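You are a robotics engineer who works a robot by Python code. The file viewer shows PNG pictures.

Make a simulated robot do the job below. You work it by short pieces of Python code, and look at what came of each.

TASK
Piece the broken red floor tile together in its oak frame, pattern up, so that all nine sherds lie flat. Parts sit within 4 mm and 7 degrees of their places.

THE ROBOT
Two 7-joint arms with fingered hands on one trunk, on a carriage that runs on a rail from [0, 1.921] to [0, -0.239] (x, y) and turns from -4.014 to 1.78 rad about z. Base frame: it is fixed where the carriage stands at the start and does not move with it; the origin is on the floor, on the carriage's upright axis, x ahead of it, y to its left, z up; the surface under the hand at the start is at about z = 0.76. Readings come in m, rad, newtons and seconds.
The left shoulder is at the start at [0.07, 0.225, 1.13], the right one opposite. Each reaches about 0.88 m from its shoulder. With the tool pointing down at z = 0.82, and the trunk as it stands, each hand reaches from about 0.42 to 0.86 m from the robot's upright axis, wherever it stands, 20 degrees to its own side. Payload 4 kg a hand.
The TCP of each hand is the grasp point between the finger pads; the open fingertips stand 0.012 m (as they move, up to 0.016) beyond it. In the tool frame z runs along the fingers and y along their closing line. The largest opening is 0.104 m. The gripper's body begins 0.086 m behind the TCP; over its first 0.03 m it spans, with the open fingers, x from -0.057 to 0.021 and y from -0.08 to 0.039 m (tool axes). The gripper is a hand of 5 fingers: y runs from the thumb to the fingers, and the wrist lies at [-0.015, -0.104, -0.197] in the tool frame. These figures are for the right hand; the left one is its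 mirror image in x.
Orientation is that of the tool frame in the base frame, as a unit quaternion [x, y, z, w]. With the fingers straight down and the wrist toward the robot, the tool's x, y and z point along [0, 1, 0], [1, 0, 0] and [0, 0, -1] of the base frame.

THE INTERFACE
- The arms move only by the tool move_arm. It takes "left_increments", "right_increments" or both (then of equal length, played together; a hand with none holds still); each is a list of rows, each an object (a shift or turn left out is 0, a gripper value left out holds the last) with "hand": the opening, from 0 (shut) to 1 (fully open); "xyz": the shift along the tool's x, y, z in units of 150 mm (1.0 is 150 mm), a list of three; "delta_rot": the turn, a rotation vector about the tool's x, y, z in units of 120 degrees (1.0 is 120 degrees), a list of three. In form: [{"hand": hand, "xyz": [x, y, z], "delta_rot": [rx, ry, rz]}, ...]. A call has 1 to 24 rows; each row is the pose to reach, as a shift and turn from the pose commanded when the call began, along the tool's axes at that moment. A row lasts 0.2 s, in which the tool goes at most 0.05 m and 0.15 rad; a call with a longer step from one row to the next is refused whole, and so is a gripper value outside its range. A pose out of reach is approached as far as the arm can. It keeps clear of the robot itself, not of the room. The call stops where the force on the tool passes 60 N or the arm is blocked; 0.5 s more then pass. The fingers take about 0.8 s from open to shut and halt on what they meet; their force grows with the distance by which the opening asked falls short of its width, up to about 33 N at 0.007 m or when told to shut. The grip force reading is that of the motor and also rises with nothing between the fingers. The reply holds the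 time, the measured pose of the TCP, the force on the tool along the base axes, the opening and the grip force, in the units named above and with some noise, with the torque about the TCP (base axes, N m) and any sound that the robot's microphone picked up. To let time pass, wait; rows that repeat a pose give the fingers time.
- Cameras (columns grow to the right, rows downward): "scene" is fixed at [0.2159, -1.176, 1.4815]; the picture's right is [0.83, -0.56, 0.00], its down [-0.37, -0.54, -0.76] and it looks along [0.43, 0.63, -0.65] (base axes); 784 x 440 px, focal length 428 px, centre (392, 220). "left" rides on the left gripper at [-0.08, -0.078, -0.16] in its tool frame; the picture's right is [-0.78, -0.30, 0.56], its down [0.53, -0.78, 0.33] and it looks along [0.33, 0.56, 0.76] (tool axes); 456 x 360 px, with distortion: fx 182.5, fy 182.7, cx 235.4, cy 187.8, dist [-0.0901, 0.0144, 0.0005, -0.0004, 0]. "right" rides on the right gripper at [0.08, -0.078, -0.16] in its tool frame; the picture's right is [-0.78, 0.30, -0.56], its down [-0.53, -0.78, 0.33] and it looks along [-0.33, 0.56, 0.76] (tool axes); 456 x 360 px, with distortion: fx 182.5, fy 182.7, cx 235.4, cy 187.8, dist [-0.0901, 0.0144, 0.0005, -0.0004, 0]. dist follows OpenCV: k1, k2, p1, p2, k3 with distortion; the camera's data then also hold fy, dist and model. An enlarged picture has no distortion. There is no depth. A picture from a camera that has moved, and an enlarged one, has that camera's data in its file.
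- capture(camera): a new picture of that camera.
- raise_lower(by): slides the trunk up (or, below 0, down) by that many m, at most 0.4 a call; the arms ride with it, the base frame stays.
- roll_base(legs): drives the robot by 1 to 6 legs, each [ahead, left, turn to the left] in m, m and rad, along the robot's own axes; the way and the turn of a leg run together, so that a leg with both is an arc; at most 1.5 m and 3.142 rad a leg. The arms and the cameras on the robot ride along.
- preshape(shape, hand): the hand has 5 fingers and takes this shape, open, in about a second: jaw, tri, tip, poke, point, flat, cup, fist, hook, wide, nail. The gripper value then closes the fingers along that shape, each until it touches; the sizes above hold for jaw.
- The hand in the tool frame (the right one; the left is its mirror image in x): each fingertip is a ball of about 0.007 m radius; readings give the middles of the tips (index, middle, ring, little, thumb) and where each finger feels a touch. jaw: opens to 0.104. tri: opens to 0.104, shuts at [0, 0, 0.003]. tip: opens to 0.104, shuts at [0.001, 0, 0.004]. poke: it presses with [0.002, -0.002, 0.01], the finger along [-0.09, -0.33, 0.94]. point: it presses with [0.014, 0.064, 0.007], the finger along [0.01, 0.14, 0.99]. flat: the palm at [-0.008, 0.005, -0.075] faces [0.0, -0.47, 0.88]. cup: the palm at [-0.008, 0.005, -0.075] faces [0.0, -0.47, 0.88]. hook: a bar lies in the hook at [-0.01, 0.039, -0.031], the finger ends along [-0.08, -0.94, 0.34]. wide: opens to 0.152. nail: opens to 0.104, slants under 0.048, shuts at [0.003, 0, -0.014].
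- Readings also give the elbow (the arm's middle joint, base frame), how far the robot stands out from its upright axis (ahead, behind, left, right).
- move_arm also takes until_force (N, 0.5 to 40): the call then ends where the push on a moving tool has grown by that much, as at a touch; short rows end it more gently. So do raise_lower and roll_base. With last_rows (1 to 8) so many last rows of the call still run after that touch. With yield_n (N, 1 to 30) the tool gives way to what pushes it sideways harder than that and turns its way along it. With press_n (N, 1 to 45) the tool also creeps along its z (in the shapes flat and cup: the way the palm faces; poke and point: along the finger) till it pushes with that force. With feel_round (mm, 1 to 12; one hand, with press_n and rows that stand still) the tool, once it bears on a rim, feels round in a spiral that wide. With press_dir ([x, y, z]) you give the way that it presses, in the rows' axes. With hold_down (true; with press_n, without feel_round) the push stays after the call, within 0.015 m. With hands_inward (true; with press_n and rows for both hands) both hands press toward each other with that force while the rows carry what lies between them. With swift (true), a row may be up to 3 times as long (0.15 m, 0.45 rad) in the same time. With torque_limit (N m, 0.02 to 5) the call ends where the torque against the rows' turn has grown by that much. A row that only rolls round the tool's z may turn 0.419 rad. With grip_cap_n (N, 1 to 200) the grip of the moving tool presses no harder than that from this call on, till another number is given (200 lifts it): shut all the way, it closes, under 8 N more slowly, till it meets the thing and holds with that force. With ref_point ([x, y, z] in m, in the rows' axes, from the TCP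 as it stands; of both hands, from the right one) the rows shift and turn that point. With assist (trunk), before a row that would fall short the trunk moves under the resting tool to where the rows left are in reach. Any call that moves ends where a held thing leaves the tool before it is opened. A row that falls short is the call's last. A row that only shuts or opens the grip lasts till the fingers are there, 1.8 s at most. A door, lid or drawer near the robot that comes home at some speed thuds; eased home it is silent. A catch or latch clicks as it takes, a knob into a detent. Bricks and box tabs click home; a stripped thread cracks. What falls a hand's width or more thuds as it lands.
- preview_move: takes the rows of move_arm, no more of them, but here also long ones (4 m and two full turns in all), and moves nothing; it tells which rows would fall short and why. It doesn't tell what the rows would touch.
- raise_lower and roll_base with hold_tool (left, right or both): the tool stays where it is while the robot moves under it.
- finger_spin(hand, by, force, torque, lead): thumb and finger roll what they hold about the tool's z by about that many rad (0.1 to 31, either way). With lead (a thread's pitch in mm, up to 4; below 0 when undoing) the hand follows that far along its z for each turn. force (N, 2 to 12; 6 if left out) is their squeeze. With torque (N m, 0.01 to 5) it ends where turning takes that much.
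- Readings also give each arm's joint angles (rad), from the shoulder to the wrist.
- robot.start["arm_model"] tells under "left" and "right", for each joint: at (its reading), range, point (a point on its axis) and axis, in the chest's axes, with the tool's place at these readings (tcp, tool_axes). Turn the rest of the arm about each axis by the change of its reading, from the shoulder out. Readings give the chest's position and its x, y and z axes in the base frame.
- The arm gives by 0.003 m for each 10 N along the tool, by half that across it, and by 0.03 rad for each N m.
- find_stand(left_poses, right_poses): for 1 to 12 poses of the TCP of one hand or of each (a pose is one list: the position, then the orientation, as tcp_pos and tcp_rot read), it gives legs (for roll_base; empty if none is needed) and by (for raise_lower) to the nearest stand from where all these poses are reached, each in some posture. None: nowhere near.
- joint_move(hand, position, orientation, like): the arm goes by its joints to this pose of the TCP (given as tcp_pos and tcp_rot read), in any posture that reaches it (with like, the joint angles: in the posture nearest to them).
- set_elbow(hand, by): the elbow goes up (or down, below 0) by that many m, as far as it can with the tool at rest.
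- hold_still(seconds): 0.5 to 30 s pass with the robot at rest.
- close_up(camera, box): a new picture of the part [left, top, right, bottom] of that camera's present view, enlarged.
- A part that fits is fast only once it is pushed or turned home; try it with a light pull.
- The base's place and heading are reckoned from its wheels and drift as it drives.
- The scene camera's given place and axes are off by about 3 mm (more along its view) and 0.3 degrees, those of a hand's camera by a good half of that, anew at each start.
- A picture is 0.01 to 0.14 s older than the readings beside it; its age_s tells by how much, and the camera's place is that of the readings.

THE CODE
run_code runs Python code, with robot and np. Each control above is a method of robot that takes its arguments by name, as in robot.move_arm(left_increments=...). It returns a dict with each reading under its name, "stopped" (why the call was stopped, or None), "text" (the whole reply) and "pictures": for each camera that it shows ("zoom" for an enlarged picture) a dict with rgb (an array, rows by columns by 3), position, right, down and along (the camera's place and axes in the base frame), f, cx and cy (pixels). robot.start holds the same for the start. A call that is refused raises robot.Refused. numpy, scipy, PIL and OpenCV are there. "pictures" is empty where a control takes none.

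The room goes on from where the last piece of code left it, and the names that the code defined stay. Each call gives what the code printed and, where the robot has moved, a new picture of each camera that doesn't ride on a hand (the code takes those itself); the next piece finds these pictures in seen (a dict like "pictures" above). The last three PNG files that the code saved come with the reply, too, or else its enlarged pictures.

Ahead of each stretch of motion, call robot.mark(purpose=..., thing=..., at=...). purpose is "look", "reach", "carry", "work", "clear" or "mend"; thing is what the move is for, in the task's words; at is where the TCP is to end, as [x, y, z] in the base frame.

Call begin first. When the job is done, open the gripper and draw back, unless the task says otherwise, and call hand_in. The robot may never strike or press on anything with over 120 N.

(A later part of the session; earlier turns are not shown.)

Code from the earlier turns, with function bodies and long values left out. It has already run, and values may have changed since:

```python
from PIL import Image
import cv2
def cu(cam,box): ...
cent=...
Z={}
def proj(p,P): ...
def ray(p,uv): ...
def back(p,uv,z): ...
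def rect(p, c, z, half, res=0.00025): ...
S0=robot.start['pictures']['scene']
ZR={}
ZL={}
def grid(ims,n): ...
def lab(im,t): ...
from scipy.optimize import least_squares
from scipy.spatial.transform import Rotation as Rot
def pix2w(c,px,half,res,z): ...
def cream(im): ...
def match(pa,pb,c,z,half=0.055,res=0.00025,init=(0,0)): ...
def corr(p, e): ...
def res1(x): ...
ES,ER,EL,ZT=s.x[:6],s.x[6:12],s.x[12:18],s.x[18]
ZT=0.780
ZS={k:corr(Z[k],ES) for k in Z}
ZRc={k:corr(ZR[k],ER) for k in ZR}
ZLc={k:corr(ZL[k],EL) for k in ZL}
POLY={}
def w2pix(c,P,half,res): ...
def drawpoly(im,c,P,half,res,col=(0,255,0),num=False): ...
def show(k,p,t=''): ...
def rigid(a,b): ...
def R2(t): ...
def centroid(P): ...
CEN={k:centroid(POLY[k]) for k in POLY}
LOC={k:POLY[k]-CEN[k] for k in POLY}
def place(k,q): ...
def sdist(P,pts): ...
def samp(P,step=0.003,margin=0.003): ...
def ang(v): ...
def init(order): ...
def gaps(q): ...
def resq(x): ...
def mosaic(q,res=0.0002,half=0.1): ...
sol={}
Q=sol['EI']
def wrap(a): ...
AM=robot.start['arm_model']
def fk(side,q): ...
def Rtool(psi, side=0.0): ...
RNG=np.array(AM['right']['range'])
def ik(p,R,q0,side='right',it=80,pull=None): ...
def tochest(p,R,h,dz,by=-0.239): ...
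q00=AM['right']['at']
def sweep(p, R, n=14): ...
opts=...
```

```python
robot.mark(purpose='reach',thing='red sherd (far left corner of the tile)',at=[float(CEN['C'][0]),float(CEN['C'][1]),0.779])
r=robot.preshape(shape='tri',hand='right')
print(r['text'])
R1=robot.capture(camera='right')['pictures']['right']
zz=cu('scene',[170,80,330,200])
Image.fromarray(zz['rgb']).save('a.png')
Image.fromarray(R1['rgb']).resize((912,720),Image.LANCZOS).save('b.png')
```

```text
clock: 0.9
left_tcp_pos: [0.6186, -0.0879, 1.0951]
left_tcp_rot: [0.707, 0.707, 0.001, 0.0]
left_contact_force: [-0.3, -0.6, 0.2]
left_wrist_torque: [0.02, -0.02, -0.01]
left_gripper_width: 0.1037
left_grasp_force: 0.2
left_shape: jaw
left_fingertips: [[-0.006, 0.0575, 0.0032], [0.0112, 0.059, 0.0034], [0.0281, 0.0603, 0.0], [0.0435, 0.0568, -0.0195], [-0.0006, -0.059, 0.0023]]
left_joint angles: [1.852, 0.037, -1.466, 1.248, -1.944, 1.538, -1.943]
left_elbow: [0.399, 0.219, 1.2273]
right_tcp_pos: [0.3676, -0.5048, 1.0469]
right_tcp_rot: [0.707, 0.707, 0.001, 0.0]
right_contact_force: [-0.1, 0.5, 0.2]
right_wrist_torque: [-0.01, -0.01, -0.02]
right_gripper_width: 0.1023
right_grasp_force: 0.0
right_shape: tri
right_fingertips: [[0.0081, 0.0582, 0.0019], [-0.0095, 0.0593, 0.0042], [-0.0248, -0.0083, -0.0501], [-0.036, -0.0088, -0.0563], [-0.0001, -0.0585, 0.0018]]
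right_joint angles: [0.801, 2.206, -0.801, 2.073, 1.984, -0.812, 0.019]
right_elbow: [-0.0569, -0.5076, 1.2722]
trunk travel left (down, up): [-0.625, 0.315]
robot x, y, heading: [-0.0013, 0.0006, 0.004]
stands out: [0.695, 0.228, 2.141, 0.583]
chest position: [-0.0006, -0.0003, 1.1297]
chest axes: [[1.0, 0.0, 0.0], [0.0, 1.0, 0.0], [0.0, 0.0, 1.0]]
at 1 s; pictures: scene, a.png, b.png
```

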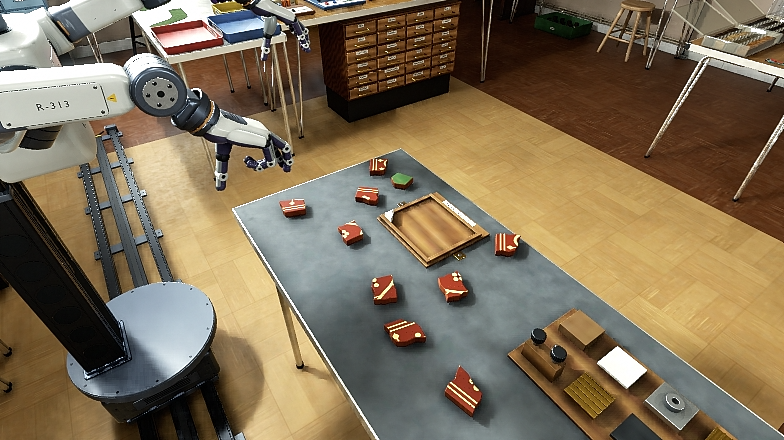

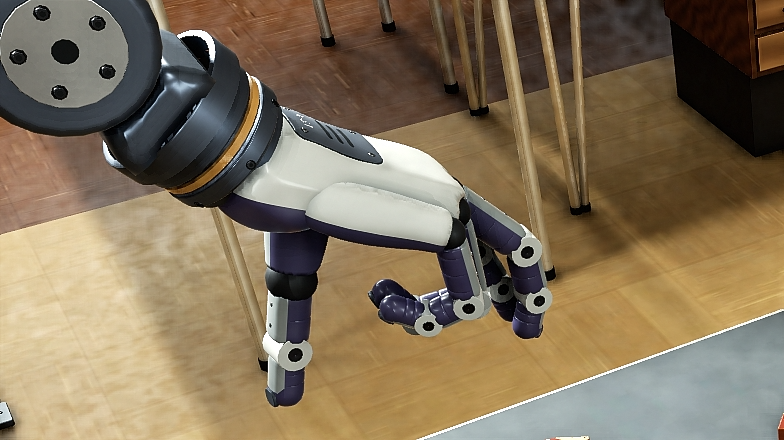

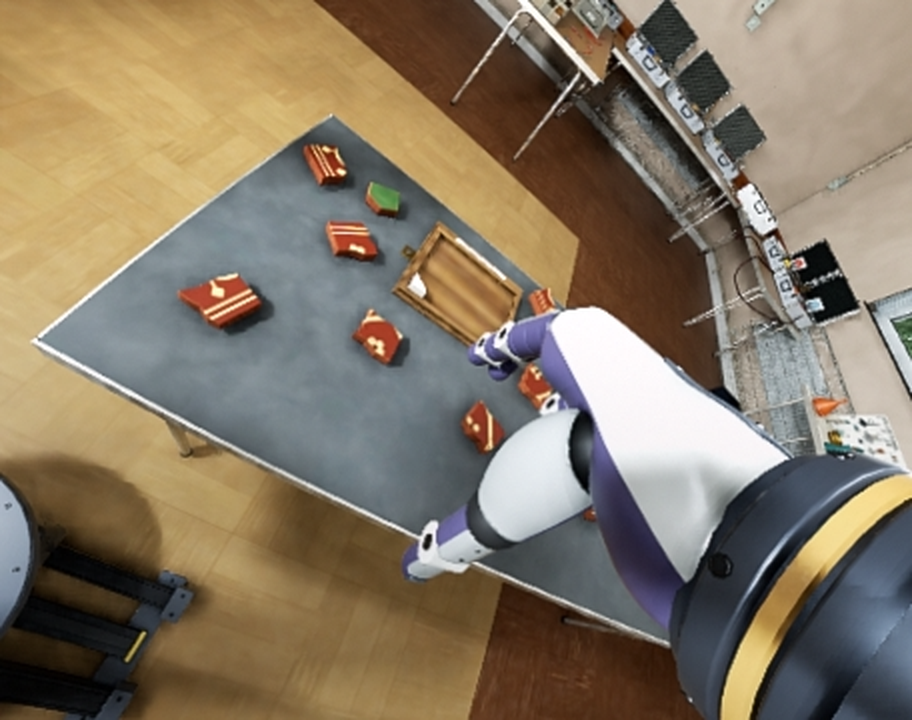

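```python
def contact(P,o,d,r=0.007):
    # ball comes from far along -d toward o (moving along d); returns distance from o and angle of the push to d
    ts=np.arange(-0.06,0.0,0.0001); pts=o+ts[:,None]*d
    D=sdist(P,pts); i=np.argmax(D<r)
    if D[i]>=r: return None
    c=pts[i]; e=1e-5
    g=np.array([sdist(P,np.array([c+[e,0]]))[0]-D[i],sdist(P,np.array([c+[0,e]]))[0]-D[i]])
    return -ts[i],np.degrees(wrap(ang(-g)-ang(d)))
def evalg(k,psi,off):
    P=place(k,Q[k]); y=np.array([np.cos(psi),np.sin(psi)]); x=np.array([-y[1],y[0]]); o=Q[k][:2]+off*x
    t=contact(P,o,y); i=contact(P,o+0.008*x,-y); m=contact(P,o-0.0095*x,-y)
    return t,i,m
cand={'C':90,'A':-88,'B':90,'H':-8,'D':-90,'F':-92,'E':-8,'I':0,'G':-12}
def listg(k,p0):
    L=[]
    for psi in range(p0-16,p0+17,2):
        for off in range(-9,10,1):
            t,i,m=evalg(k,np.radians(psi),off/1000)
            if None in (t,i,m): continue
            tt=[evalg(k,np.radians(psi),(off+dd)/1000)[0] for dd in (-1.5,1.5)]
            c=max(abs(a[1]) for a in tt+[t])*0.6+0.4*abs(i[1]+m[1])/2+0.15*(abs(i[1])+abs(m[1]))+abs(i[0]-m[0])*3000+abs(off)*0.9
            L.append((round(c,1),psi,off,round(t[1]),round(i[1]),round(m[1]),round((i[0]-m[0])*1000,1),round((t[0]+(i[0]+m[0])/2-0.014)*1000,1)))
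    L.sort(); print(k,p0); 
    seen_=set()
    for l in L:
        if l[1] in seen_: continue
        seen_.add(l[1]); print('    ',[float(v) for v in l])
        if len(seen_)>3: break
for k,p0 in list(cand.items())+[('H',92),('G',-90)]: listg(k,p0)
```

```text
C 90
     [2.2, 90.0, 0.0, -2.0, -1.0, -1.0, 0.2, 56.7]
     [2.8, 88.0, -1.0, 0.0, 1.0, 1.0, -0.3, 56.7]
     [6.6, 92.0, 0.0, -4.0, -3.0, -3.0, 0.8, 56.8]
     [9.3, 86.0, -3.0, 2.0, 3.0, 3.0, -1.0, 56.9]
A -88
     [6.2, -90.0, 0.0, -10.0, 0.0, 0.0, -0.1, 62.5]
     [7.9, -92.0, 0.0, -8.0, 2.0, 2.0, -0.6, 62.4]
     [9.9, -94.0, 0.0, -6.0, 4.0, 4.0, -1.2, 62.3]
     [10.2, -88.0, 0.0, -12.0, -2.0, -2.0, 0.6, 62.8]
B 90
     [8.8, 94.0, 0.0, -3.0, -13.0, 22.0, 0.0, 57.3]
     [10.5, 92.0, 2.0, -1.0, -11.0, 24.0, -0.1, 57.2]
     [11.3, 96.0, -2.0, -5.0, -15.0, 20.0, 0.1, 57.5]
     [13.4, 90.0, 4.0, 1.0, -8.0, 26.0, -0.2, 57.1]
H -8
     [5.7, 4.0, 0.0, -4.0, 2.0, -5.0, -0.5, 50.5]
     [6.8, 2.0, 1.0, -2.0, 4.0, -3.0, -1.1, 50.4]
     [7.7, 6.0, -1.0, -6.0, 0.0, -6.0, 0.2, 50.8]
     [9.0, 0.0, 1.0, 0.0, 6.0, -10.0, -1.5, 50.4]
D -90
     [12.7, -90.0, 0.0, 20.0, 0.0, 0.0, 0.1, 56.0]
     [13.0, -92.0, 4.0, -5.0, 2.0, 2.0, -0.4, 57.2]
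     [14.4, -94.0, 3.0, -5.0, 4.0, 4.0, -1.1, 57.2]
     [14.7, -88.0, 0.0, 18.0, -2.0, -2.0, 0.7, 55.5]
F -92
     [7.2, -92.0, -3.0, 1.0, 9.0, -12.0, -0.1, 60.5]
     [8.0, -90.0, -3.0, -1.0, 7.0, -14.0, 0.1, 60.5]
     [8.5, -94.0, -3.0, 3.0, 11.0, -10.0, -0.2, 60.7]
     [10.8, -96.0, -4.0, 5.0, 13.0, -8.0, 0.0, 60.8]
E -8
     [5.1, -4.0, 3.0, 4.0, 0.0, 0.0, 0.0, 50.4]
     [5.7, -2.0, 2.0, 2.0, -2.0, -2.0, 0.5, 50.2]
     [7.3, 0.0, 0.0, 0.0, -4.0, -7.0, 1.2, 50.1]
     [9.1, -6.0, 3.0, 6.0, 2.0, -3.0, -0.6, 50.5]
I 0
     [18.0, 0.0, 0.0, -29.0, 0.0, 0.0, -0.1, 47.6]
     [20.0, -2.0, 0.0, -27.0, 2.0, 2.0, -0.7, 47.1]
     [20.7, -6.0, 9.0, -4.0, 6.0, 6.0, -1.9, 42.2]
     [21.4, 2.0, 0.0, -31.0, -2.0, -2.0, 0.5, 48.2]
G -12
     [10.9, -24.0, 4.0, 2.0, -5.0, 17.0, -0.1, 48.4]
     [13.4, -22.0, 5.0, 0.0, -7.0, 15.0, 1.3, 48.3]
     [15.6, -26.0, 5.0, 4.0, -3.0, 19.0, -0.7, 48.6]
     [15.7, -20.0, -1.0, 18.0, -9.0, 13.0, 0.0, 47.1]
H 92
     [14.8, 106.0, -9.0, 3.0, 15.0, -17.0, 0.0, 55.2]
     [15.3, 108.0, -8.0, 1.0, 13.0, -19.0, -0.6, 55.3]
     [16.4, 104.0, -9.0, 5.0, 17.0, -15.0, 0.1, 55.3]
     [16.7, 84.0, -5.0, 3.0, 10.0, 5.0, -1.7, 59.9]
G -90
     [10.0, -86.0, 2.0, 4.0, -17.0, 10.0, 0.1, 60.0]
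     [12.1, -106.0, 0.0, 0.0, 32.0, -8.0, -0.4, 61.0]
     [12.4, -88.0, 4.0, 6.0, -15.0, 14.0, -0.2, 60.4]
     [12.6, -84.0, 3.0, 2.0, -9.0, 10.0, 1.9, 60.1]
at 1 s; pictures: none, as the robot has not moved
```

```python
from scipy.spatial.transform import Slerp
GR={'C':(89,0.0,6,57),'A':(-91,0.0,0,62.5),'B':(94,0.0,5,57.3),'H':(4,0.0,0,50.5),'D':(-91,0.0035,0,57.2),'F':(-92,-0.003,0,60.5),'E':(-4,0.003,-4,50.4),'I':(0,0.0085,-10,43),'G':(-86,0.002,3,60)}
last=r
def meas(r): return np.array(r['right_tcp_pos']),Rot.from_quat(r['right_tcp_rot']).as_matrix()
CMD=[np.array([0.3676,-0.5048,1.0469]),Rtool(0)]
def brief(r):
    p,R=meas(r)
    print('t',r['clock'],'stopped',r['stopped'],'pos',p,'psi %.1f'%np.degrees(ang(R[:2,1])),'z-axis',np.round(R[:,2],3),'err',np.round((p-CMD[0])*1000,1),np.round(np.degrees(Rot.from_matrix(R@CMD[1].T).as_rotvec()),2))
    print('  F',r['right_contact_force'],'T',r['right_wrist_torque'],'w',r['right_gripper_width'],'g',r['right_grasp_force'],'q',r['right_joint angles'],'elbow',r['right_elbow'],'chest',r['chest position'])
    print('  tips',[r['right_fingertips'][i] for i in (0,1,4)])
    known=('clock','left_','right_tcp','right_contact_force','right_wrist','right_grip','right_grasp','right_shape','right_fingertips','right_joint','right_elbow','trunk travel','robot x','stands','chest')
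    for l in r['text'].split('\n'):
        if l.strip() and not l.startswith(known): print('  >>',l)
def rows_of(poses):
    p0,R0=CMD; rows=[]
    for p,R,h in poses:
        d={'xyz':[float(v) for v in R0.T@(p-p0)/0.15],'delta_rot':[float(v) for v in Rot.from_matrix(R0.T@R).as_rotvec()/np.radians(120)]}
        if h is not None: d['hand']=float(h)
        rows.append(d)
    return rows
def go(poses,quiet=False,**kw):
    global last
    for i in range(0,len(poses),24):
        part=poses[i:i+24]
        last=robot.move_arm(right_increments=rows_of(part),**kw)
        if last['stopped']:
            CMD[0],CMD[1]=meas(last); brief(last); return last
        CMD[0],CMD[1]=np.array(part[-1][0]),part[-1][1]
    if not quiet: brief(last)
    return last
def yaw_side(R):
    psi=ang(R[:2,1]); M=Rtool(psi).T@R
    return psi,Rot.from_matrix(M).as_rotvec()
def path(p1,R1,hand=None,up=0.0,down=0.0,zc=None,dpsi=None,vmax=0.042,wmax=0.14,h0=None,start=None):
    # smooth path: rise first, turn and travel, come straight down
    p0,R0=start if start is not None else CMD; p1=np.array(p1,float)
    a0,t0=yaw_side(R0); a1,t1=yaw_side(R1)
    da=wrap(a1-a0) if dpsi is None else wrap(a1-a0)+2*np.pi*round((dpsi-wrap(a1-a0))/(2*np.pi))
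    s=np.linspace(0,1,801)
    sm=lambda x:(lambda c:c*c*(3-2*c))(np.clip(x,0,1))
    lo=0.12 if up>0 else 0; hi=0.88 if down>0 else 1
    u=sm((s-lo)/(hi-lo))
    P=p0+u[:,None]*(p1-p0)
    P[:,2]+= up*np.sin(np.clip(s/0.3,0,1)*np.pi/2)*(1-u)+down*np.sin(np.clip((1-s)/0.3,0,1)*np.pi/2)*u
    if zc is not None: P[:,2]+=zc*np.sin(np.pi*s)**2
    rot=np.sqrt(da**2+np.sum((t1-t0)**2))
    cost=np.concatenate([[0],np.cumsum(np.maximum(np.linalg.norm(np.diff(P,axis=0),axis=1)/vmax,np.diff(u)*rot/wmax))])
    T=cost[-1]; ra=min(1.5,T/2+1e-9)
    n=max(2,int(np.ceil(T+2*ra*0.67)))
    t=np.linspace(0,1,2001); v=np.minimum(1,np.minimum(t,1-t)*n/(2*ra*0.67)+0.05) if T>0 else np.ones_like(t)
    c=np.cumsum(v); c=(c-c[0])/(c[-1]-c[0])*T
    out=[]
    for j in range(1,n+1):
        sj=np.interp(np.interp(j/n,t,c),cost+s*1e-9,s) if j<n else 1.0
        uj=np.interp(sj,s,u)
        pj=np.array([np.interp(sj,s,P[:,m]) for m in range(3)])
        Rj=Rtool(a0+uj*da)@Rot.from_rotvec(t0+uj*(t1-t0)).as_matrix()
        hj=None if hand is None else (hand if h0 is None else h0+uj*(hand-h0))
        out.append((pj,Rj,hj))
    return out
POSE={k:np.array([*CEN[k],0.0]) for k in CEN}
def grasp_pose(k,pose,z):
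    psi,off,sd,w=GR[k]; a=np.radians(psi)-Q[k][2]+pose[2]
    return np.array([*(pose[:2]+off*np.array([-np.sin(a),np.cos(a)])),z]),Rtool(a,np.radians(sd))
def prev(poses):
    t=robot.preview_move(right_increments=rows_of(poses)); print(t['text'] if 'text' in t else t)
pg,Rg=grasp_pose('C',POSE['C'],0.815)
pp=path(pg,Rg,hand=0.74,down=0.02,h0=0.98)
print(len(pp)); prev(pp+[(pg-[0,0,0.036],Rg,None)])
```

```text
11
every row is in reach
right fingertips at the last pose, as now bent (base frame): [[0.552, -0.307, 0.775], [0.547, -0.324, 0.776], [0.48, -0.311, 0.831], [0.476, -0.32, 0.839], [0.439, -0.276, 0.777]]
at 1 s; pictures: scene
```

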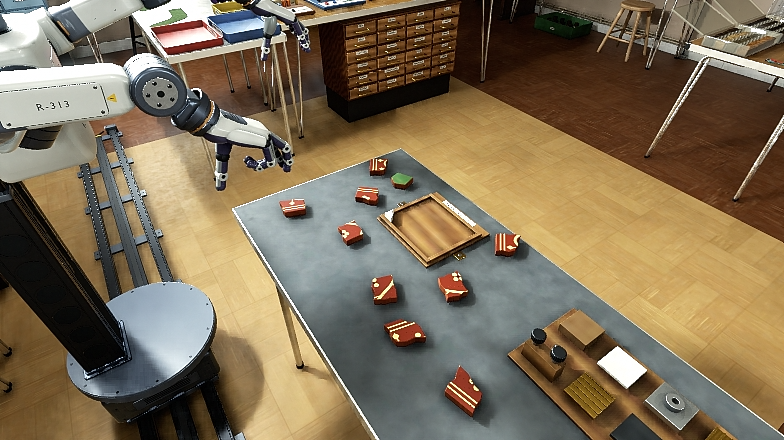

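```python
go(pp)
def zoom_at(P,half=0.05,cam='right',full=None):
    f=full if full is not None else robot.capture(camera=cam)['pictures'][cam]
    c=np.array([[P[0]+a*half,P[1]+b*half,P[2]] for a,b in ((1,0),(-1,0),(0,1),(0,-1),(.7,.7),(-.7,.7),(.7,-.7),(-.7,-.7))])
    uv=proj(f,c); H,W=f['rgb'].shape[:2]
    b=[max(0,uv[:,0].min()),max(0,uv[:,1].min()),min(W,uv[:,0].max()),min(H,uv[:,1].max())]
    return cu(cam,b)
fC=robot.capture(camera='right')['pictures']['right']
zC=zoom_at([*CEN['C'],ZT],0.045,full=fC)
print({k:v for k,v in zC.items() if k!='rgb'})
Image.fromarray(np.hstack([fC['rgb'],zC['rgb']])).resize((1824,720),Image.LANCZOS).save('a.png')
im=rect(corr(zC,ER),CEN['C'],ZT,0.05,0.000125); Image.fromarray(drawpoly(im,CEN['C'],POLY['C'],0.05,0.000125)).save('b.png')
```

```text
t 4.1 stopped None pos [ 0.4933 -0.2941  0.8138] psi -19.6 z-axis [-0.036 -0.101 -0.994] err [-2.2  0.7 -1.2] [-0.16  0.06 -0.09]
  F [-0.7, -0.1, -0.3] T [0.0, 0.03, -0.02] w 0.0766 g 0.1 q [-1.087, 2.32, 0.536, 2.152, 0.728, -1.066, 1.951] elbow [0.2924, -0.4684, 1.2262] chest [-0.0008, -0.0005, 1.1297]
  tips [[0.0088, 0.0451, 0.0034], [-0.0093, 0.0456, 0.0043], [0.0001, -0.0456, 0.003]]
  >> right joints allow a turn about the tool's z of: [0.698, -2.443]
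{'position': array([ 0.4529, -0.1786,  0.9659]), 'right': array([ 0.0394, -0.7712,  0.6355]), 'down': array([-0.9215, -0.2739, -0.2753]), 'along': array([ 0.3863, -0.5748, -0.7214]), 'f': 854.3, 'cx': 354.7, 'cy': -5.6, 'age_s': 0.019}
at 4 s; pictures: scene, a.png, b.png
```

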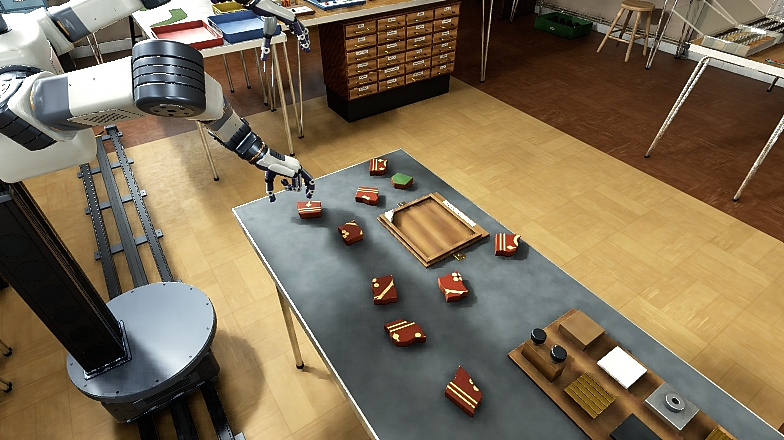

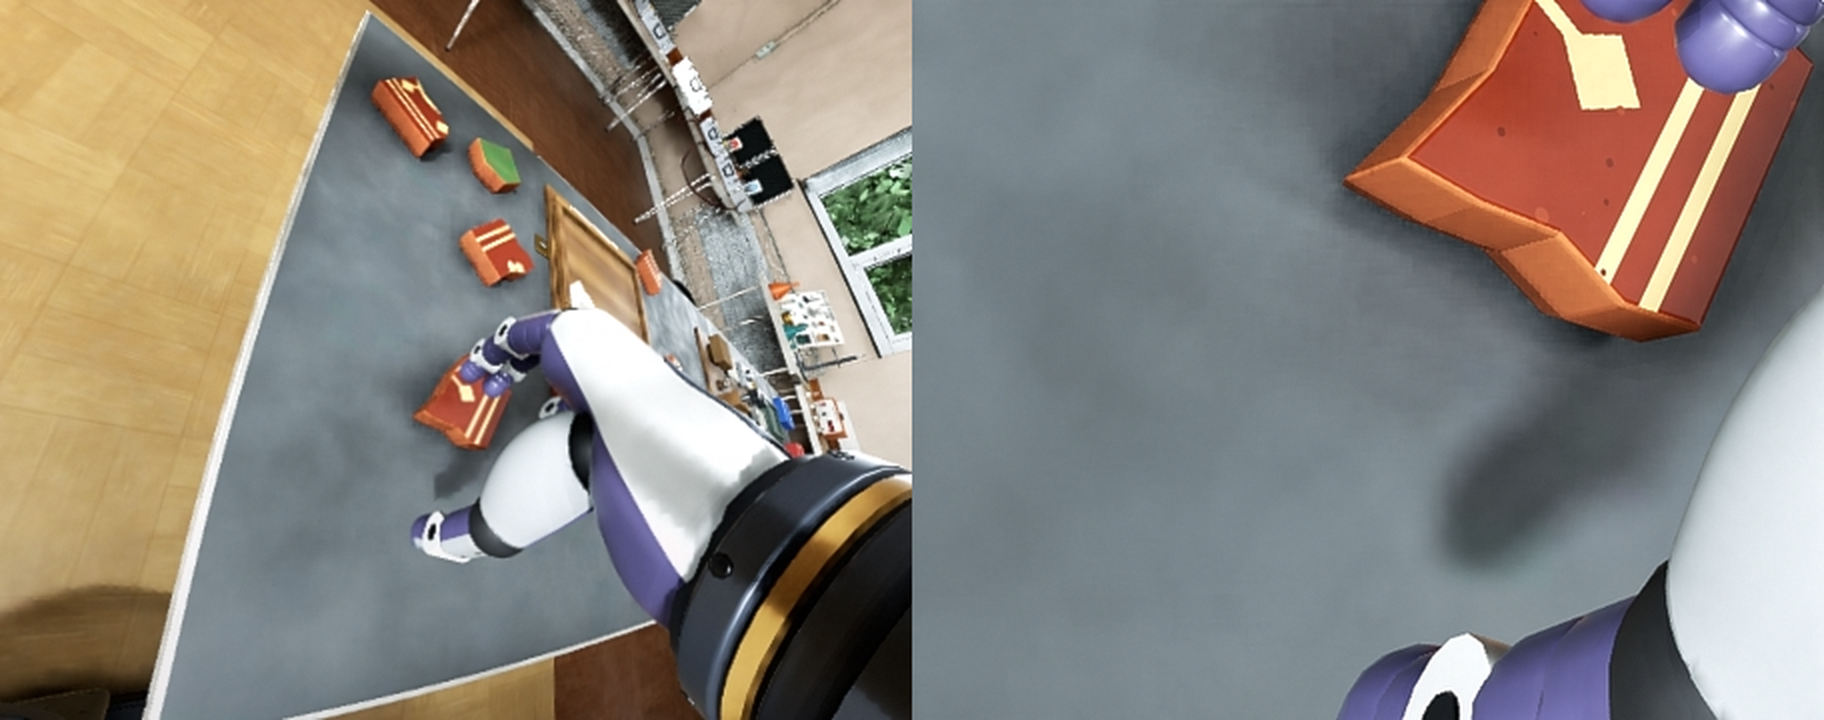

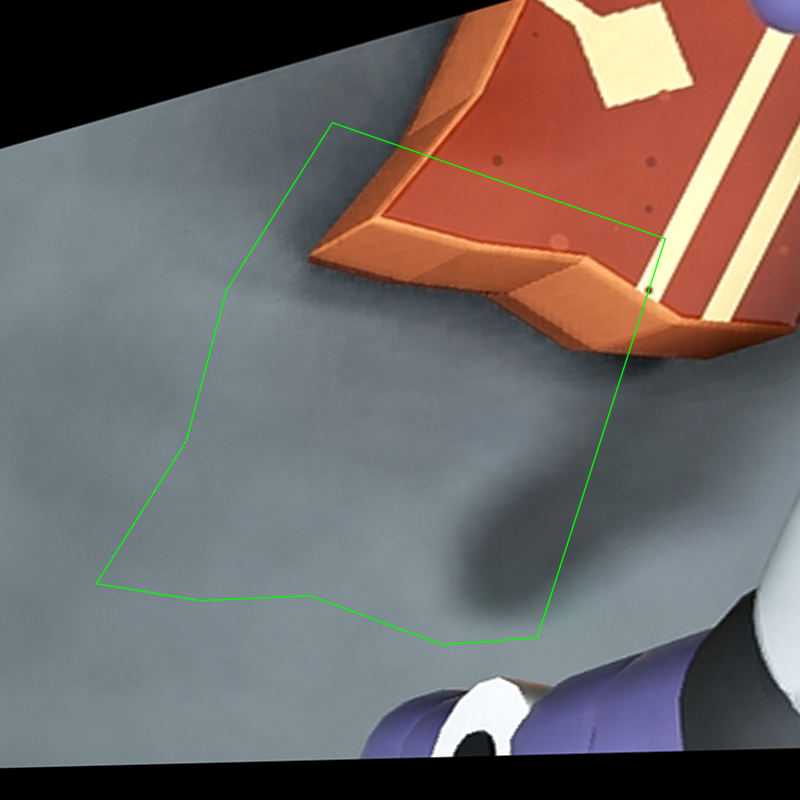

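```python
print(last['text'])
print([ (np.round(p,3)) for p,_,_ in pp])
S1=robot.capture(camera='scene')['pictures']['scene']
d=np.abs(S1['rgb'].astype(int)-S0['rgb'].astype(int)).sum(-1)
Image.fromarray(np.clip(d,0,255).astype(np.uint8)).resize((1568,880)).save('a.png')
zs=cu('scene',[245,160,375,233])
Image.fromarray(zs['rgb']).resize((1568,880),Image.LANCZOS).save('b.png')
```

```text
clock: 4.1
left_tcp_pos: [0.6183, -0.0883, 1.0953]
left_tcp_rot: [0.707, 0.707, 0.001, 0.0]
left_contact_force: [0.3, -0.2, 1.2]
left_wrist_torque: [0.0, 0.01, 0.02]
left_gripper_width: 0.1037
left_grasp_force: 0.1
left_shape: jaw
left_fingertips: [[-0.006, 0.0575, 0.0032], [0.0112, 0.059, 0.0034], [0.0281, 0.0603, 0.0], [0.0435, 0.0568, -0.0195], [-0.0006, -0.059, 0.0023]]
left_joint angles: [1.852, 0.037, -1.466, 1.248, -1.946, 1.538, -1.943]
left_elbow: [0.399, 0.219, 1.2273]
right_tcp_pos: [0.4933, -0.2941, 0.8138]
right_tcp_rot: [0.816, 0.576, -0.044, 0.031]
right_contact_force: [-0.7, -0.1, -0.3]
right_wrist_torque: [0.0, 0.03, -0.02]
right_gripper_width: 0.0766
right_grasp_force: 0.1
right_shape: tri
right_fingertips: [[0.0088, 0.0451, 0.0034], [-0.0093, 0.0456, 0.0043], [-0.025, -0.0068, -0.0541], [-0.0361, -0.008, -0.062], [0.0001, -0.0456, 0.003]]
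right_joint angles: [-1.087, 2.32, 0.536, 2.152, 0.728, -1.066, 1.951]
right_elbow: [0.2924, -0.4684, 1.2262]
right joints allow a turn about the tool's z of: [0.698, -2.443]
trunk travel left (down, up): [-0.625, 0.315]
robot x, y, heading: [-0.0013, 0.0006, 0.004]
stands out: [0.695, 0.228, 2.141, 0.547]
chest position: [-0.0008, -0.0005, 1.1297]
chest axes: [[1.0, 0.0, 0.0002], [0.0, 1.0, 0.0002], [-0.0002, -0.0002, 1.0]]
[array([ 0.372, -0.498,  1.04 ]), array([ 0.384, -0.478,  1.02 ]), array([ 0.398, -0.454,  0.996]), array([ 0.413, -0.43 ,  0.971]), array([ 0.428, -0.406,  0.947]), array([ 0.443, -0.382,  0.923]), array([ 0.457, -0.358,  0.898]), array([ 0.472, -0.333,  0.874]), array([ 0.487, -0.309,  0.849]), array([ 0.496, -0.295,  0.826]), array([ 0.496, -0.295,  0.815])]
at 4 s; pictures: a.png, b.png
```

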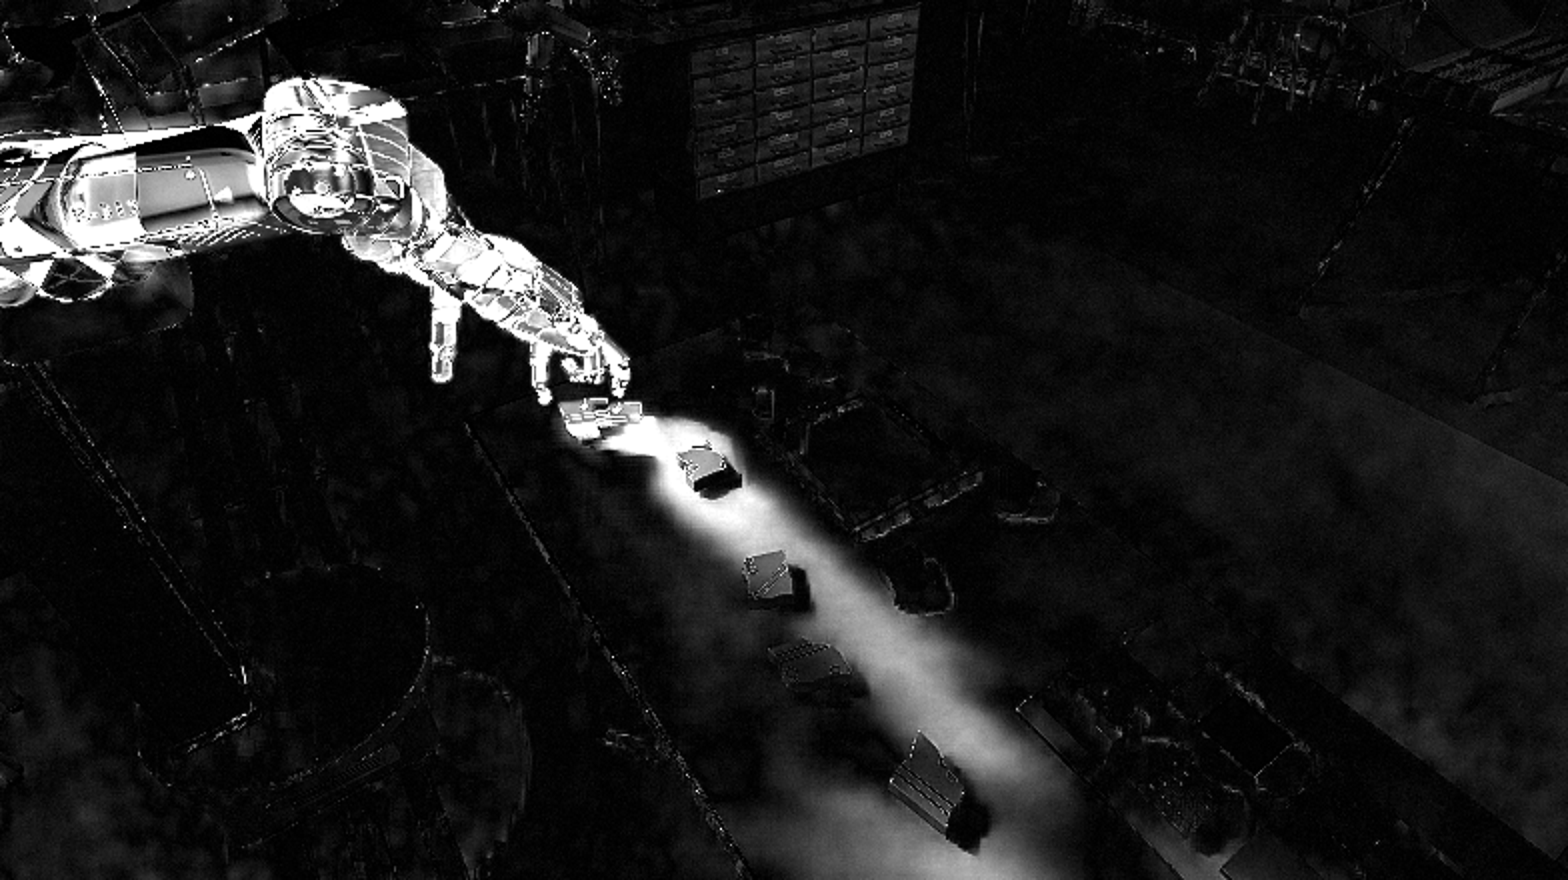

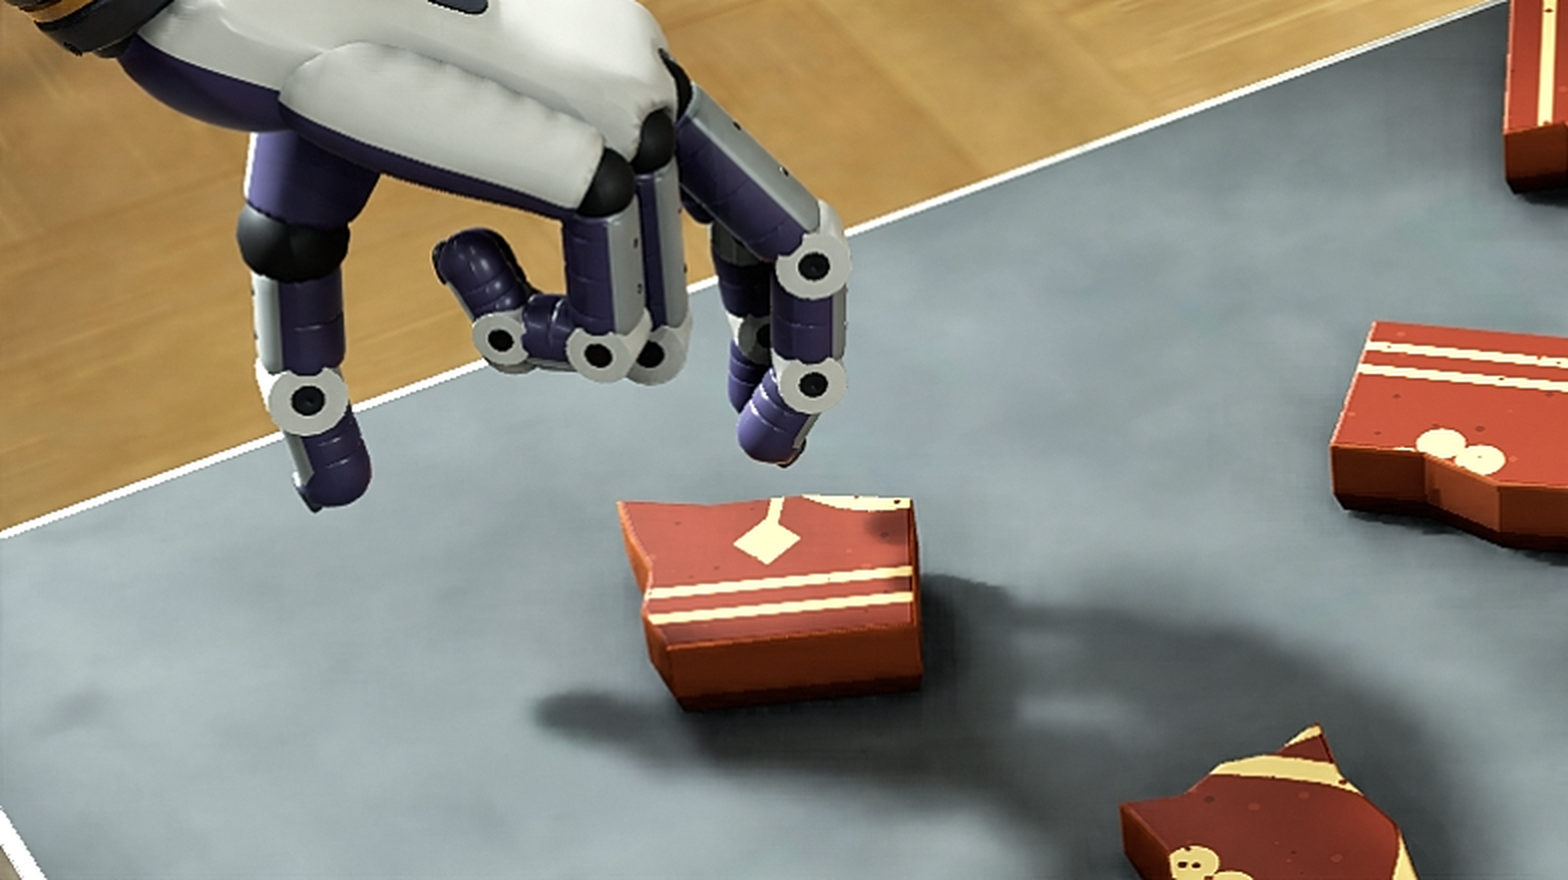

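```python
from scipy.ndimage import map_coordinates, gaussian_filter
def feat(rgb):
    im=rgb.astype(np.float32)+1; r_,g_,b_=im[...,0],im[...,1],im[...,2]
    f=np.clip((g_/r_-0.52)/0.3,0,1)          # 0 red .. 1 cream
    ok=(r_>b_*1.08+4)&(r_>g_*0.93)&(r_>40)     # not finger, not table
    return f,ok
TRES=0.0002;TH=0.05
TPL={}
def mktpl(k,p,pose,z):
    n=int(round(2*TH/TRES)); a=(np.arange(n)+0.5)*TRES-TH
    L=np.stack(np.meshgrid(a,a,indexing='ij'),-1)
    W=L@R2(pose[2]).T+pose[:2]
    uv=proj(p,np.concatenate([W,np.full((n,n,1),z)],-1)).astype(np.float32)
    im=cv2.remap(p['rgb'],uv[...,0]-.5,uv[...,1]-.5,cv2.INTER_CUBIC)
    f,ok=feat(im)
    sub=(slice(0,n,2),slice(0,n,2)); pts=L[sub].reshape(-1,2); d=sdist(LOC[k],pts); m=d<-0.0016
    TPL[k]={'pts':pts[m],'rgb':im,'f':{s:gaussian_filter(f,s/TRES)[sub].ravel()[m] for s in (0.0004,)}}
for k in LOC: mktpl(k,ZLc[k] if k in ZLc else ZRc[k] if k in ZRc else ZS[k],POSE[k],ZT)
def prep(p,P):
    f,ok=feat(p['rgb']); dist=(np.array(P)-p['position'])@p['along']; s=0.0004*p['f']/dist*0.85
    ok=cv2.erode(cv2.morphologyEx(ok.astype(np.uint8),cv2.MORPH_CLOSE,np.ones((3,3),np.uint8)),np.ones((int(2*s)*2+1,)*2,np.uint8))
    return gaussian_filter(f,s),ok.astype(np.float32)
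def sample(p,fo,W):
    uv=proj(p,W)-0.5
    return map_coordinates(fo[0],[uv[:,1],uv[:,0]],order=1),map_coordinates(fo[1],[uv[:,1],uv[:,0]],order=0)
def W6(k,x,pts=None):
    # x: x,y,theta,z,rx,ry
    pts=TPL[k]['pts'] if pts is None else pts
    P=np.c_[pts@R2(x[2]).T,np.zeros(len(pts))]
    return P@Rot.from_rotvec([x[4],x[5],0]).as_matrix().T+[x[0],x[1],x[3]]
def fit(k,ps,pose,z,free=(0,1,2),search=0.004,asearch=4,tilt=(0,0)):
    ps=ps if isinstance(ps,list) else [ps]
    x=np.array([*pose,z,*tilt],float); T=TPL[k]['f'][0.0004]; fos=[prep(p,[*pose[:2],z]) for p in ps]
    if search:
        best=(9e9,x); pts=TPL[k]['pts'][::13]; Ts=T[::13]; st=max(0.001,search/8)
        for da in np.radians(np.arange(-asearch,asearch+0.1,max(2,asearch/5))):
            for dx in np.arange(-search,search+1e-6,st):
                for dy in np.arange(-search,search+1e-6,st):
                    xx=x+[dx,dy,da,0,0,0]; c=0
                    for p,fo in zip(ps,fos):
                        v,ok=sample(p,fo,W6(k,xx,pts)); c+=np.mean(np.where(ok>0,(v-Ts)**2,0.08))
                    if c<best[0]: best=(c,xx)
        x=best[1]
    free=list(free)
    for it in range(3):
        oks=[sample(p,fo,W6(k,x))[1]>0 for p,fo in zip(ps,fos)]
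        def rf(y):
            xx=x.copy(); xx[free]+=y*np.array([1e-3,1e-3,.03,1e-3,.03,.03])[free]; W=W6(k,xx)
            return np.concatenate([(sample(p,fo,W)[0]-T)[ok] for p,fo,ok in zip(ps,fos,oks)])
        def jac(y):
            return np.stack([(rf(y+0.05*e)-rf(y-0.05*e))/0.1 for e in np.eye(len(free))],1)
        s=least_squares(rf,np.zeros(len(free)),jac=jac,loss='soft_l1',f_scale=0.2,max_nfev=15)
        x[free]+=s.x*np.array([1e-3,1e-3,.03,1e-3,.03,.03])[free]
    return x,float(np.sqrt(np.mean(s.fun**2))),[round(float(o.mean()),2) for o in oks]
def overlay(p,k,x,im=None,sc=2,col=(0,255,0)):
    im=cv2.resize(p['rgb'],None,fx=sc,fy=sc,interpolation=cv2.INTER_CUBIC) if im is None else im
    uv=proj(p,W6(k,x,LOC[k]))*sc-0.5
    cv2.polylines(im,[np.round(uv*16).astype(np.int32)],True,col,1,cv2.LINE_AA,4); return im
def fmt(x): return 'x %.4f y %.4f th %.2f z %.4f tilt %.1f %.1f'%(x[0],x[1],np.degrees(x[2]),x[3],np.degrees(x[4]),np.degrees(x[5]))
c0=back(corr(S0,ES),(310,208),ZT)
zs=corr(zoom_at(c0,0.06,'scene',S1),ES); zC=zoom_at(c0,0.045,full=fC)
xs,e,o=fit('C',zs,[*c0[:2],np.radians(-7)],ZT,search=0.012,asearch=10); print(fmt(xs),e,o)
xr,e,o=fit('C',corr(zC,ER),xs[:3],ZT); print(fmt(xr),e,o)
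x2,e,o=fit('C',[zs,corr(zC,ER)],xs[:3],ZT,free=(0,1,2,3),search=0); print(fmt(x2),e,o)
Image.fromarray(overlay(corr(zC,ER),'C',xr)).save('a.png'); Image.fromarray(overlay(zs,'C',xs)).save('b.png')
# other sherds from this camera place, for the calibration
VIEWS=[]
for k in 'ABCDF': VIEWS.append((k+'0',k,'right',ZR[k]))
for k in 'AB': VIEWS.append((k+'0',k,'left',ZL[k]))
for k in cent: VIEWS.append((k+'0',k,'scene',Z[k]))
for k in 'AB':
    p=zoom_at([*CEN[k],ZT],0.05,full=fC); VIEWS.append((k+'0',k,'right',p))
    x,e,o=fit(k,corr(p,ER),POSE[k],ZT); print(k,np.round((x[:2]-CEN[k])*1000,1),fmt(x),e,o)
```

```text
x 0.5279 y -0.3248 th -6.75 z 0.7800 tilt 0.0 0.0 0.05673786252737045 [1.0]
x 0.5359 y -0.3325 th -8.32 z 0.7800 tilt 0.0 0.0 0.19780108332633972 [0.78]
x 0.5272 y -0.3269 th -7.03 z 0.7817 tilt 0.0 0.0 0.2479022890329361 [1.0, 0.83]
A [1.8 0.1] x 0.7894 y -0.2552 th -0.36 z 0.7800 tilt 0.0 0.0 0.08307409286499023 [1.0]
B [0.9 0.4] x 0.6876 y -0.3596 th -0.12 z 0.7800 tilt 0.0 0.0 0.0615740641951561 [1.0]
at 4 s; pictures: a.png, b.png
```

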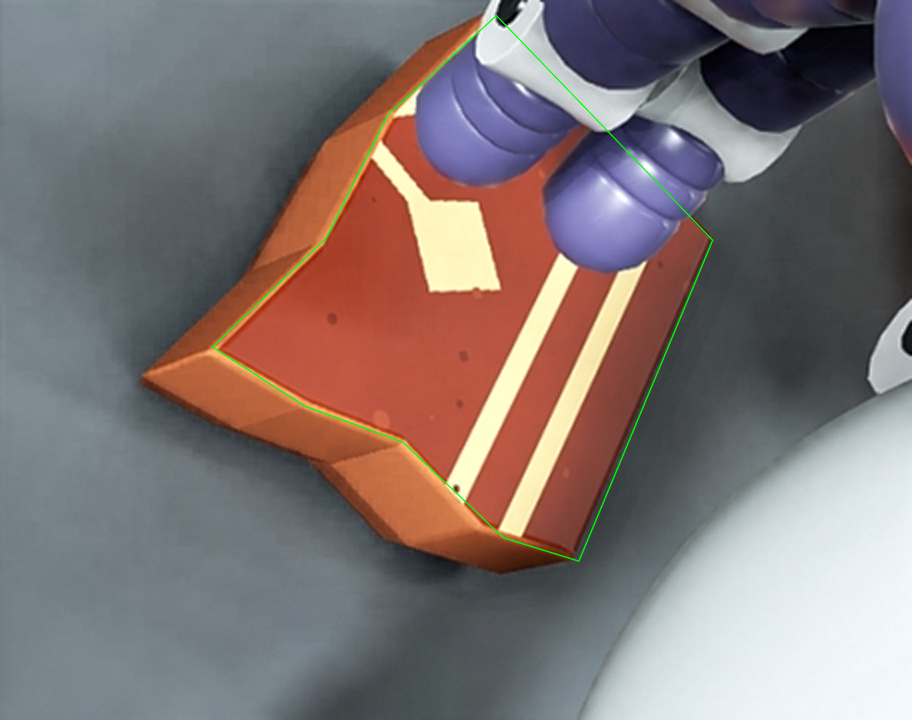

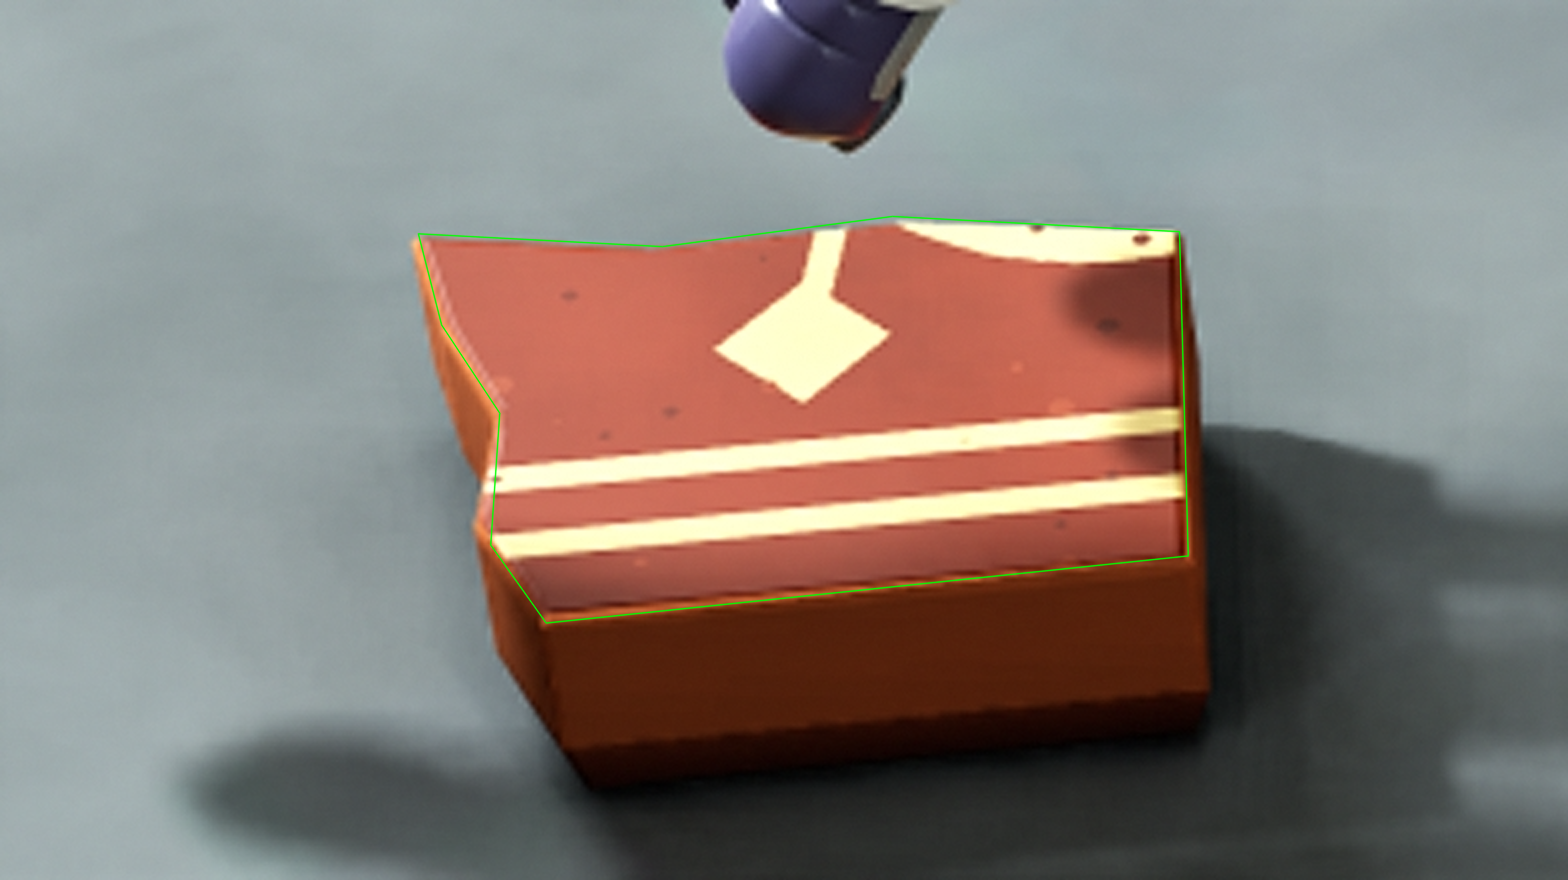

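```python
zs2=corr(zoom_at(c0,0.06,'scene',S1),ES); zC2=zoom_at(c0,0.06,full=fC)
for nm,p,x0_ in (('scene',zs,xs),('scene2',zs2,xs),('hand',corr(zC,ER),xr),('hand2',corr(zC2,ER),xr)):
    x,e,o=fit('C',p,x0_[:3],ZT,free=(0,1,2,3,4,5),search=0.003); print(nm,fmt(x),round(e,3),o,p['position'])
    x,e,o=fit('C',p,x0_[:3],ZT,free=(0,1,2,3),search=0.003); print(nm,fmt(x),round(e,3),o)
ims=[drawpoly(rect(p,c0,ZT,0.06,0.00015),c0,W6('C',xs,LOC['C'])[:,:2],0.06,0.00015) for p in (zs2,corr(zC2,ER))]
Image.fromarray(np.hstack(ims)).save('a.png')
Image.fromarray(TPL['C']['rgb']).save('b.png')
```

```text
scene x 0.5280 y -0.3247 th -6.43 z 0.7798 tilt -0.0 0.3 0.056 [1.0] [ 0.21312055 -1.17725601  1.48396105]
scene x 0.5288 y -0.3222 th -6.74 z 0.7779 tilt 0.0 0.0 0.056 [1.0]
scene2 x 0.5280 y -0.3246 th -6.42 z 0.7798 tilt -0.0 0.3 0.056 [1.0] [ 0.21312055 -1.17725601  1.48396105]
scene2 x 0.5288 y -0.3222 th -6.74 z 0.7779 tilt 0.0 0.0 0.056 [1.0]
hand x 0.5364 y -0.3328 th -8.06 z 0.7798 tilt 0.1 0.5 0.019 [0.72] [ 0.45368026 -0.17941063  0.96538769]
hand x 0.5364 y -0.3327 th -7.76 z 0.7799 tilt 0.0 0.0 0.019 [0.71]
hand2 x 0.5361 y -0.3323 th -7.84 z 0.7803 tilt 0.2 0.1 0.017 [0.7] [ 0.45368026 -0.17941063  0.96538769]
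hand2 x 0.5362 y -0.3325 th -7.74 z 0.7800 tilt 0.0 0.0 0.017 [0.7]
at 4 s; pictures: a.png, b.png
```

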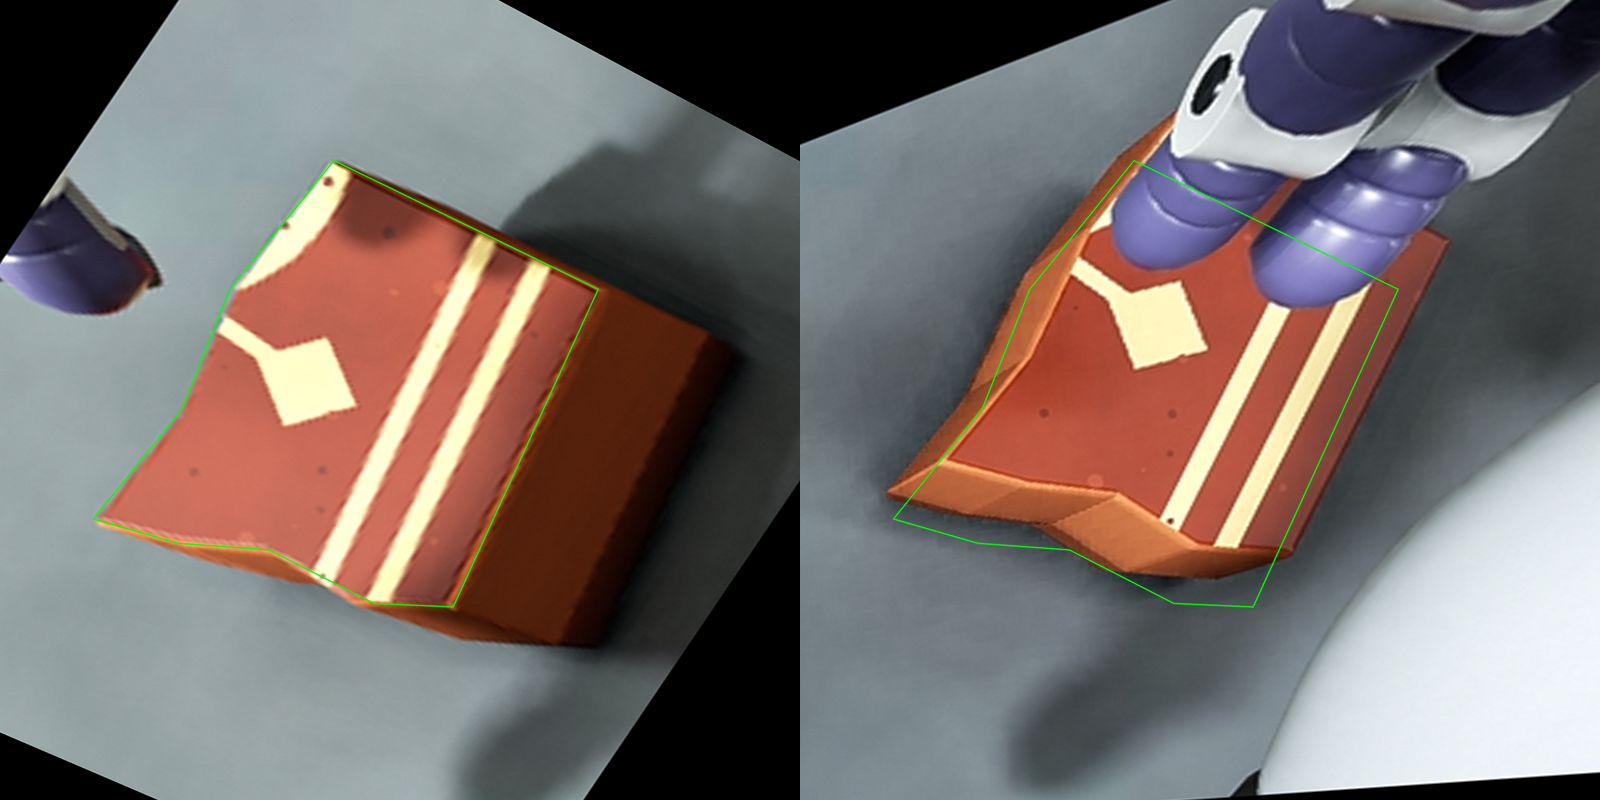

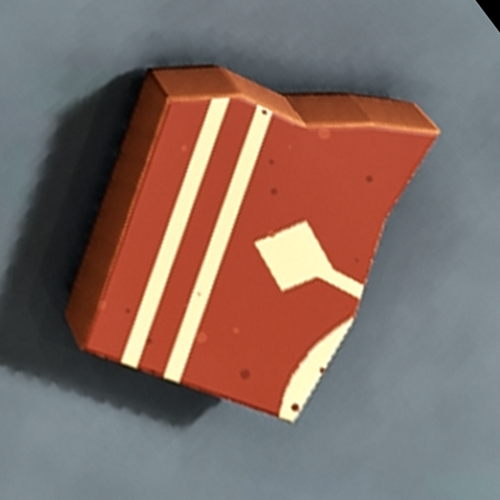

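```python
print(zs2.get('age_s'),zC2.get('age_s'))
last=robot.hold_still(seconds=0.5); brief(last)
S1=robot.capture(camera='scene')['pictures']['scene']; fC=robot.capture(camera='right')['pictures']['right']
c0=np.array([0.54,-0.336,ZT])
zs2=corr(zoom_at(c0,0.07,'scene',S1),ES); zC2=zoom_at(c0,0.06,full=fC)
print(zs2.get('age_s'),zC2.get('age_s'))
xs,e,o=fit('C',zs2,[*c0[:2],np.radians(-8)],ZT,search=0.016,asearch=8); print(fmt(xs),e,o)
xr,e,o=fit('C',corr(zC2,ER),xs[:3],ZT); print(fmt(xr),e,o)
Image.fromarray(overlay(corr(zC2,ER),'C',xr)).save('a.png'); Image.fromarray(overlay(zs2,'C',xs,sc=1)).save('b.png')
```

```text
0.113 0.019
t 4.7 stopped None pos [ 0.4936 -0.294   0.8137] psi -19.5 z-axis [-0.037 -0.1   -0.994] err [-1.9  0.8 -1.3] [-0.07  0.13 -0.02]
  F [0.1, -0.6, -0.8] T [0.0, -0.03, 0.06] w 0.0766 g 0.2 q [-1.087, 2.32, 0.534, 2.152, 0.728, -1.065, 1.951] elbow [0.2924, -0.4684, 1.2262] chest [-0.0006, -0.0003, 1.1297]
  tips [[0.0088, 0.0451, 0.0034], [-0.0093, 0.0456, 0.0043], [0.0001, -0.0456, 0.003]]
  >> right_mean force: [-0.07, -0.02, 0.16]
0.089 0.028
x 0.5303 y -0.3411 th -7.93 z 0.7800 tilt 0.0 0.0 0.25487005710601807 [0.4]
x 0.5291 y -0.3409 th -7.27 z 0.7800 tilt 0.0 0.0 0.38485538959503174 [0.34]
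at 5 s; pictures: scene, a.png, b.png
```

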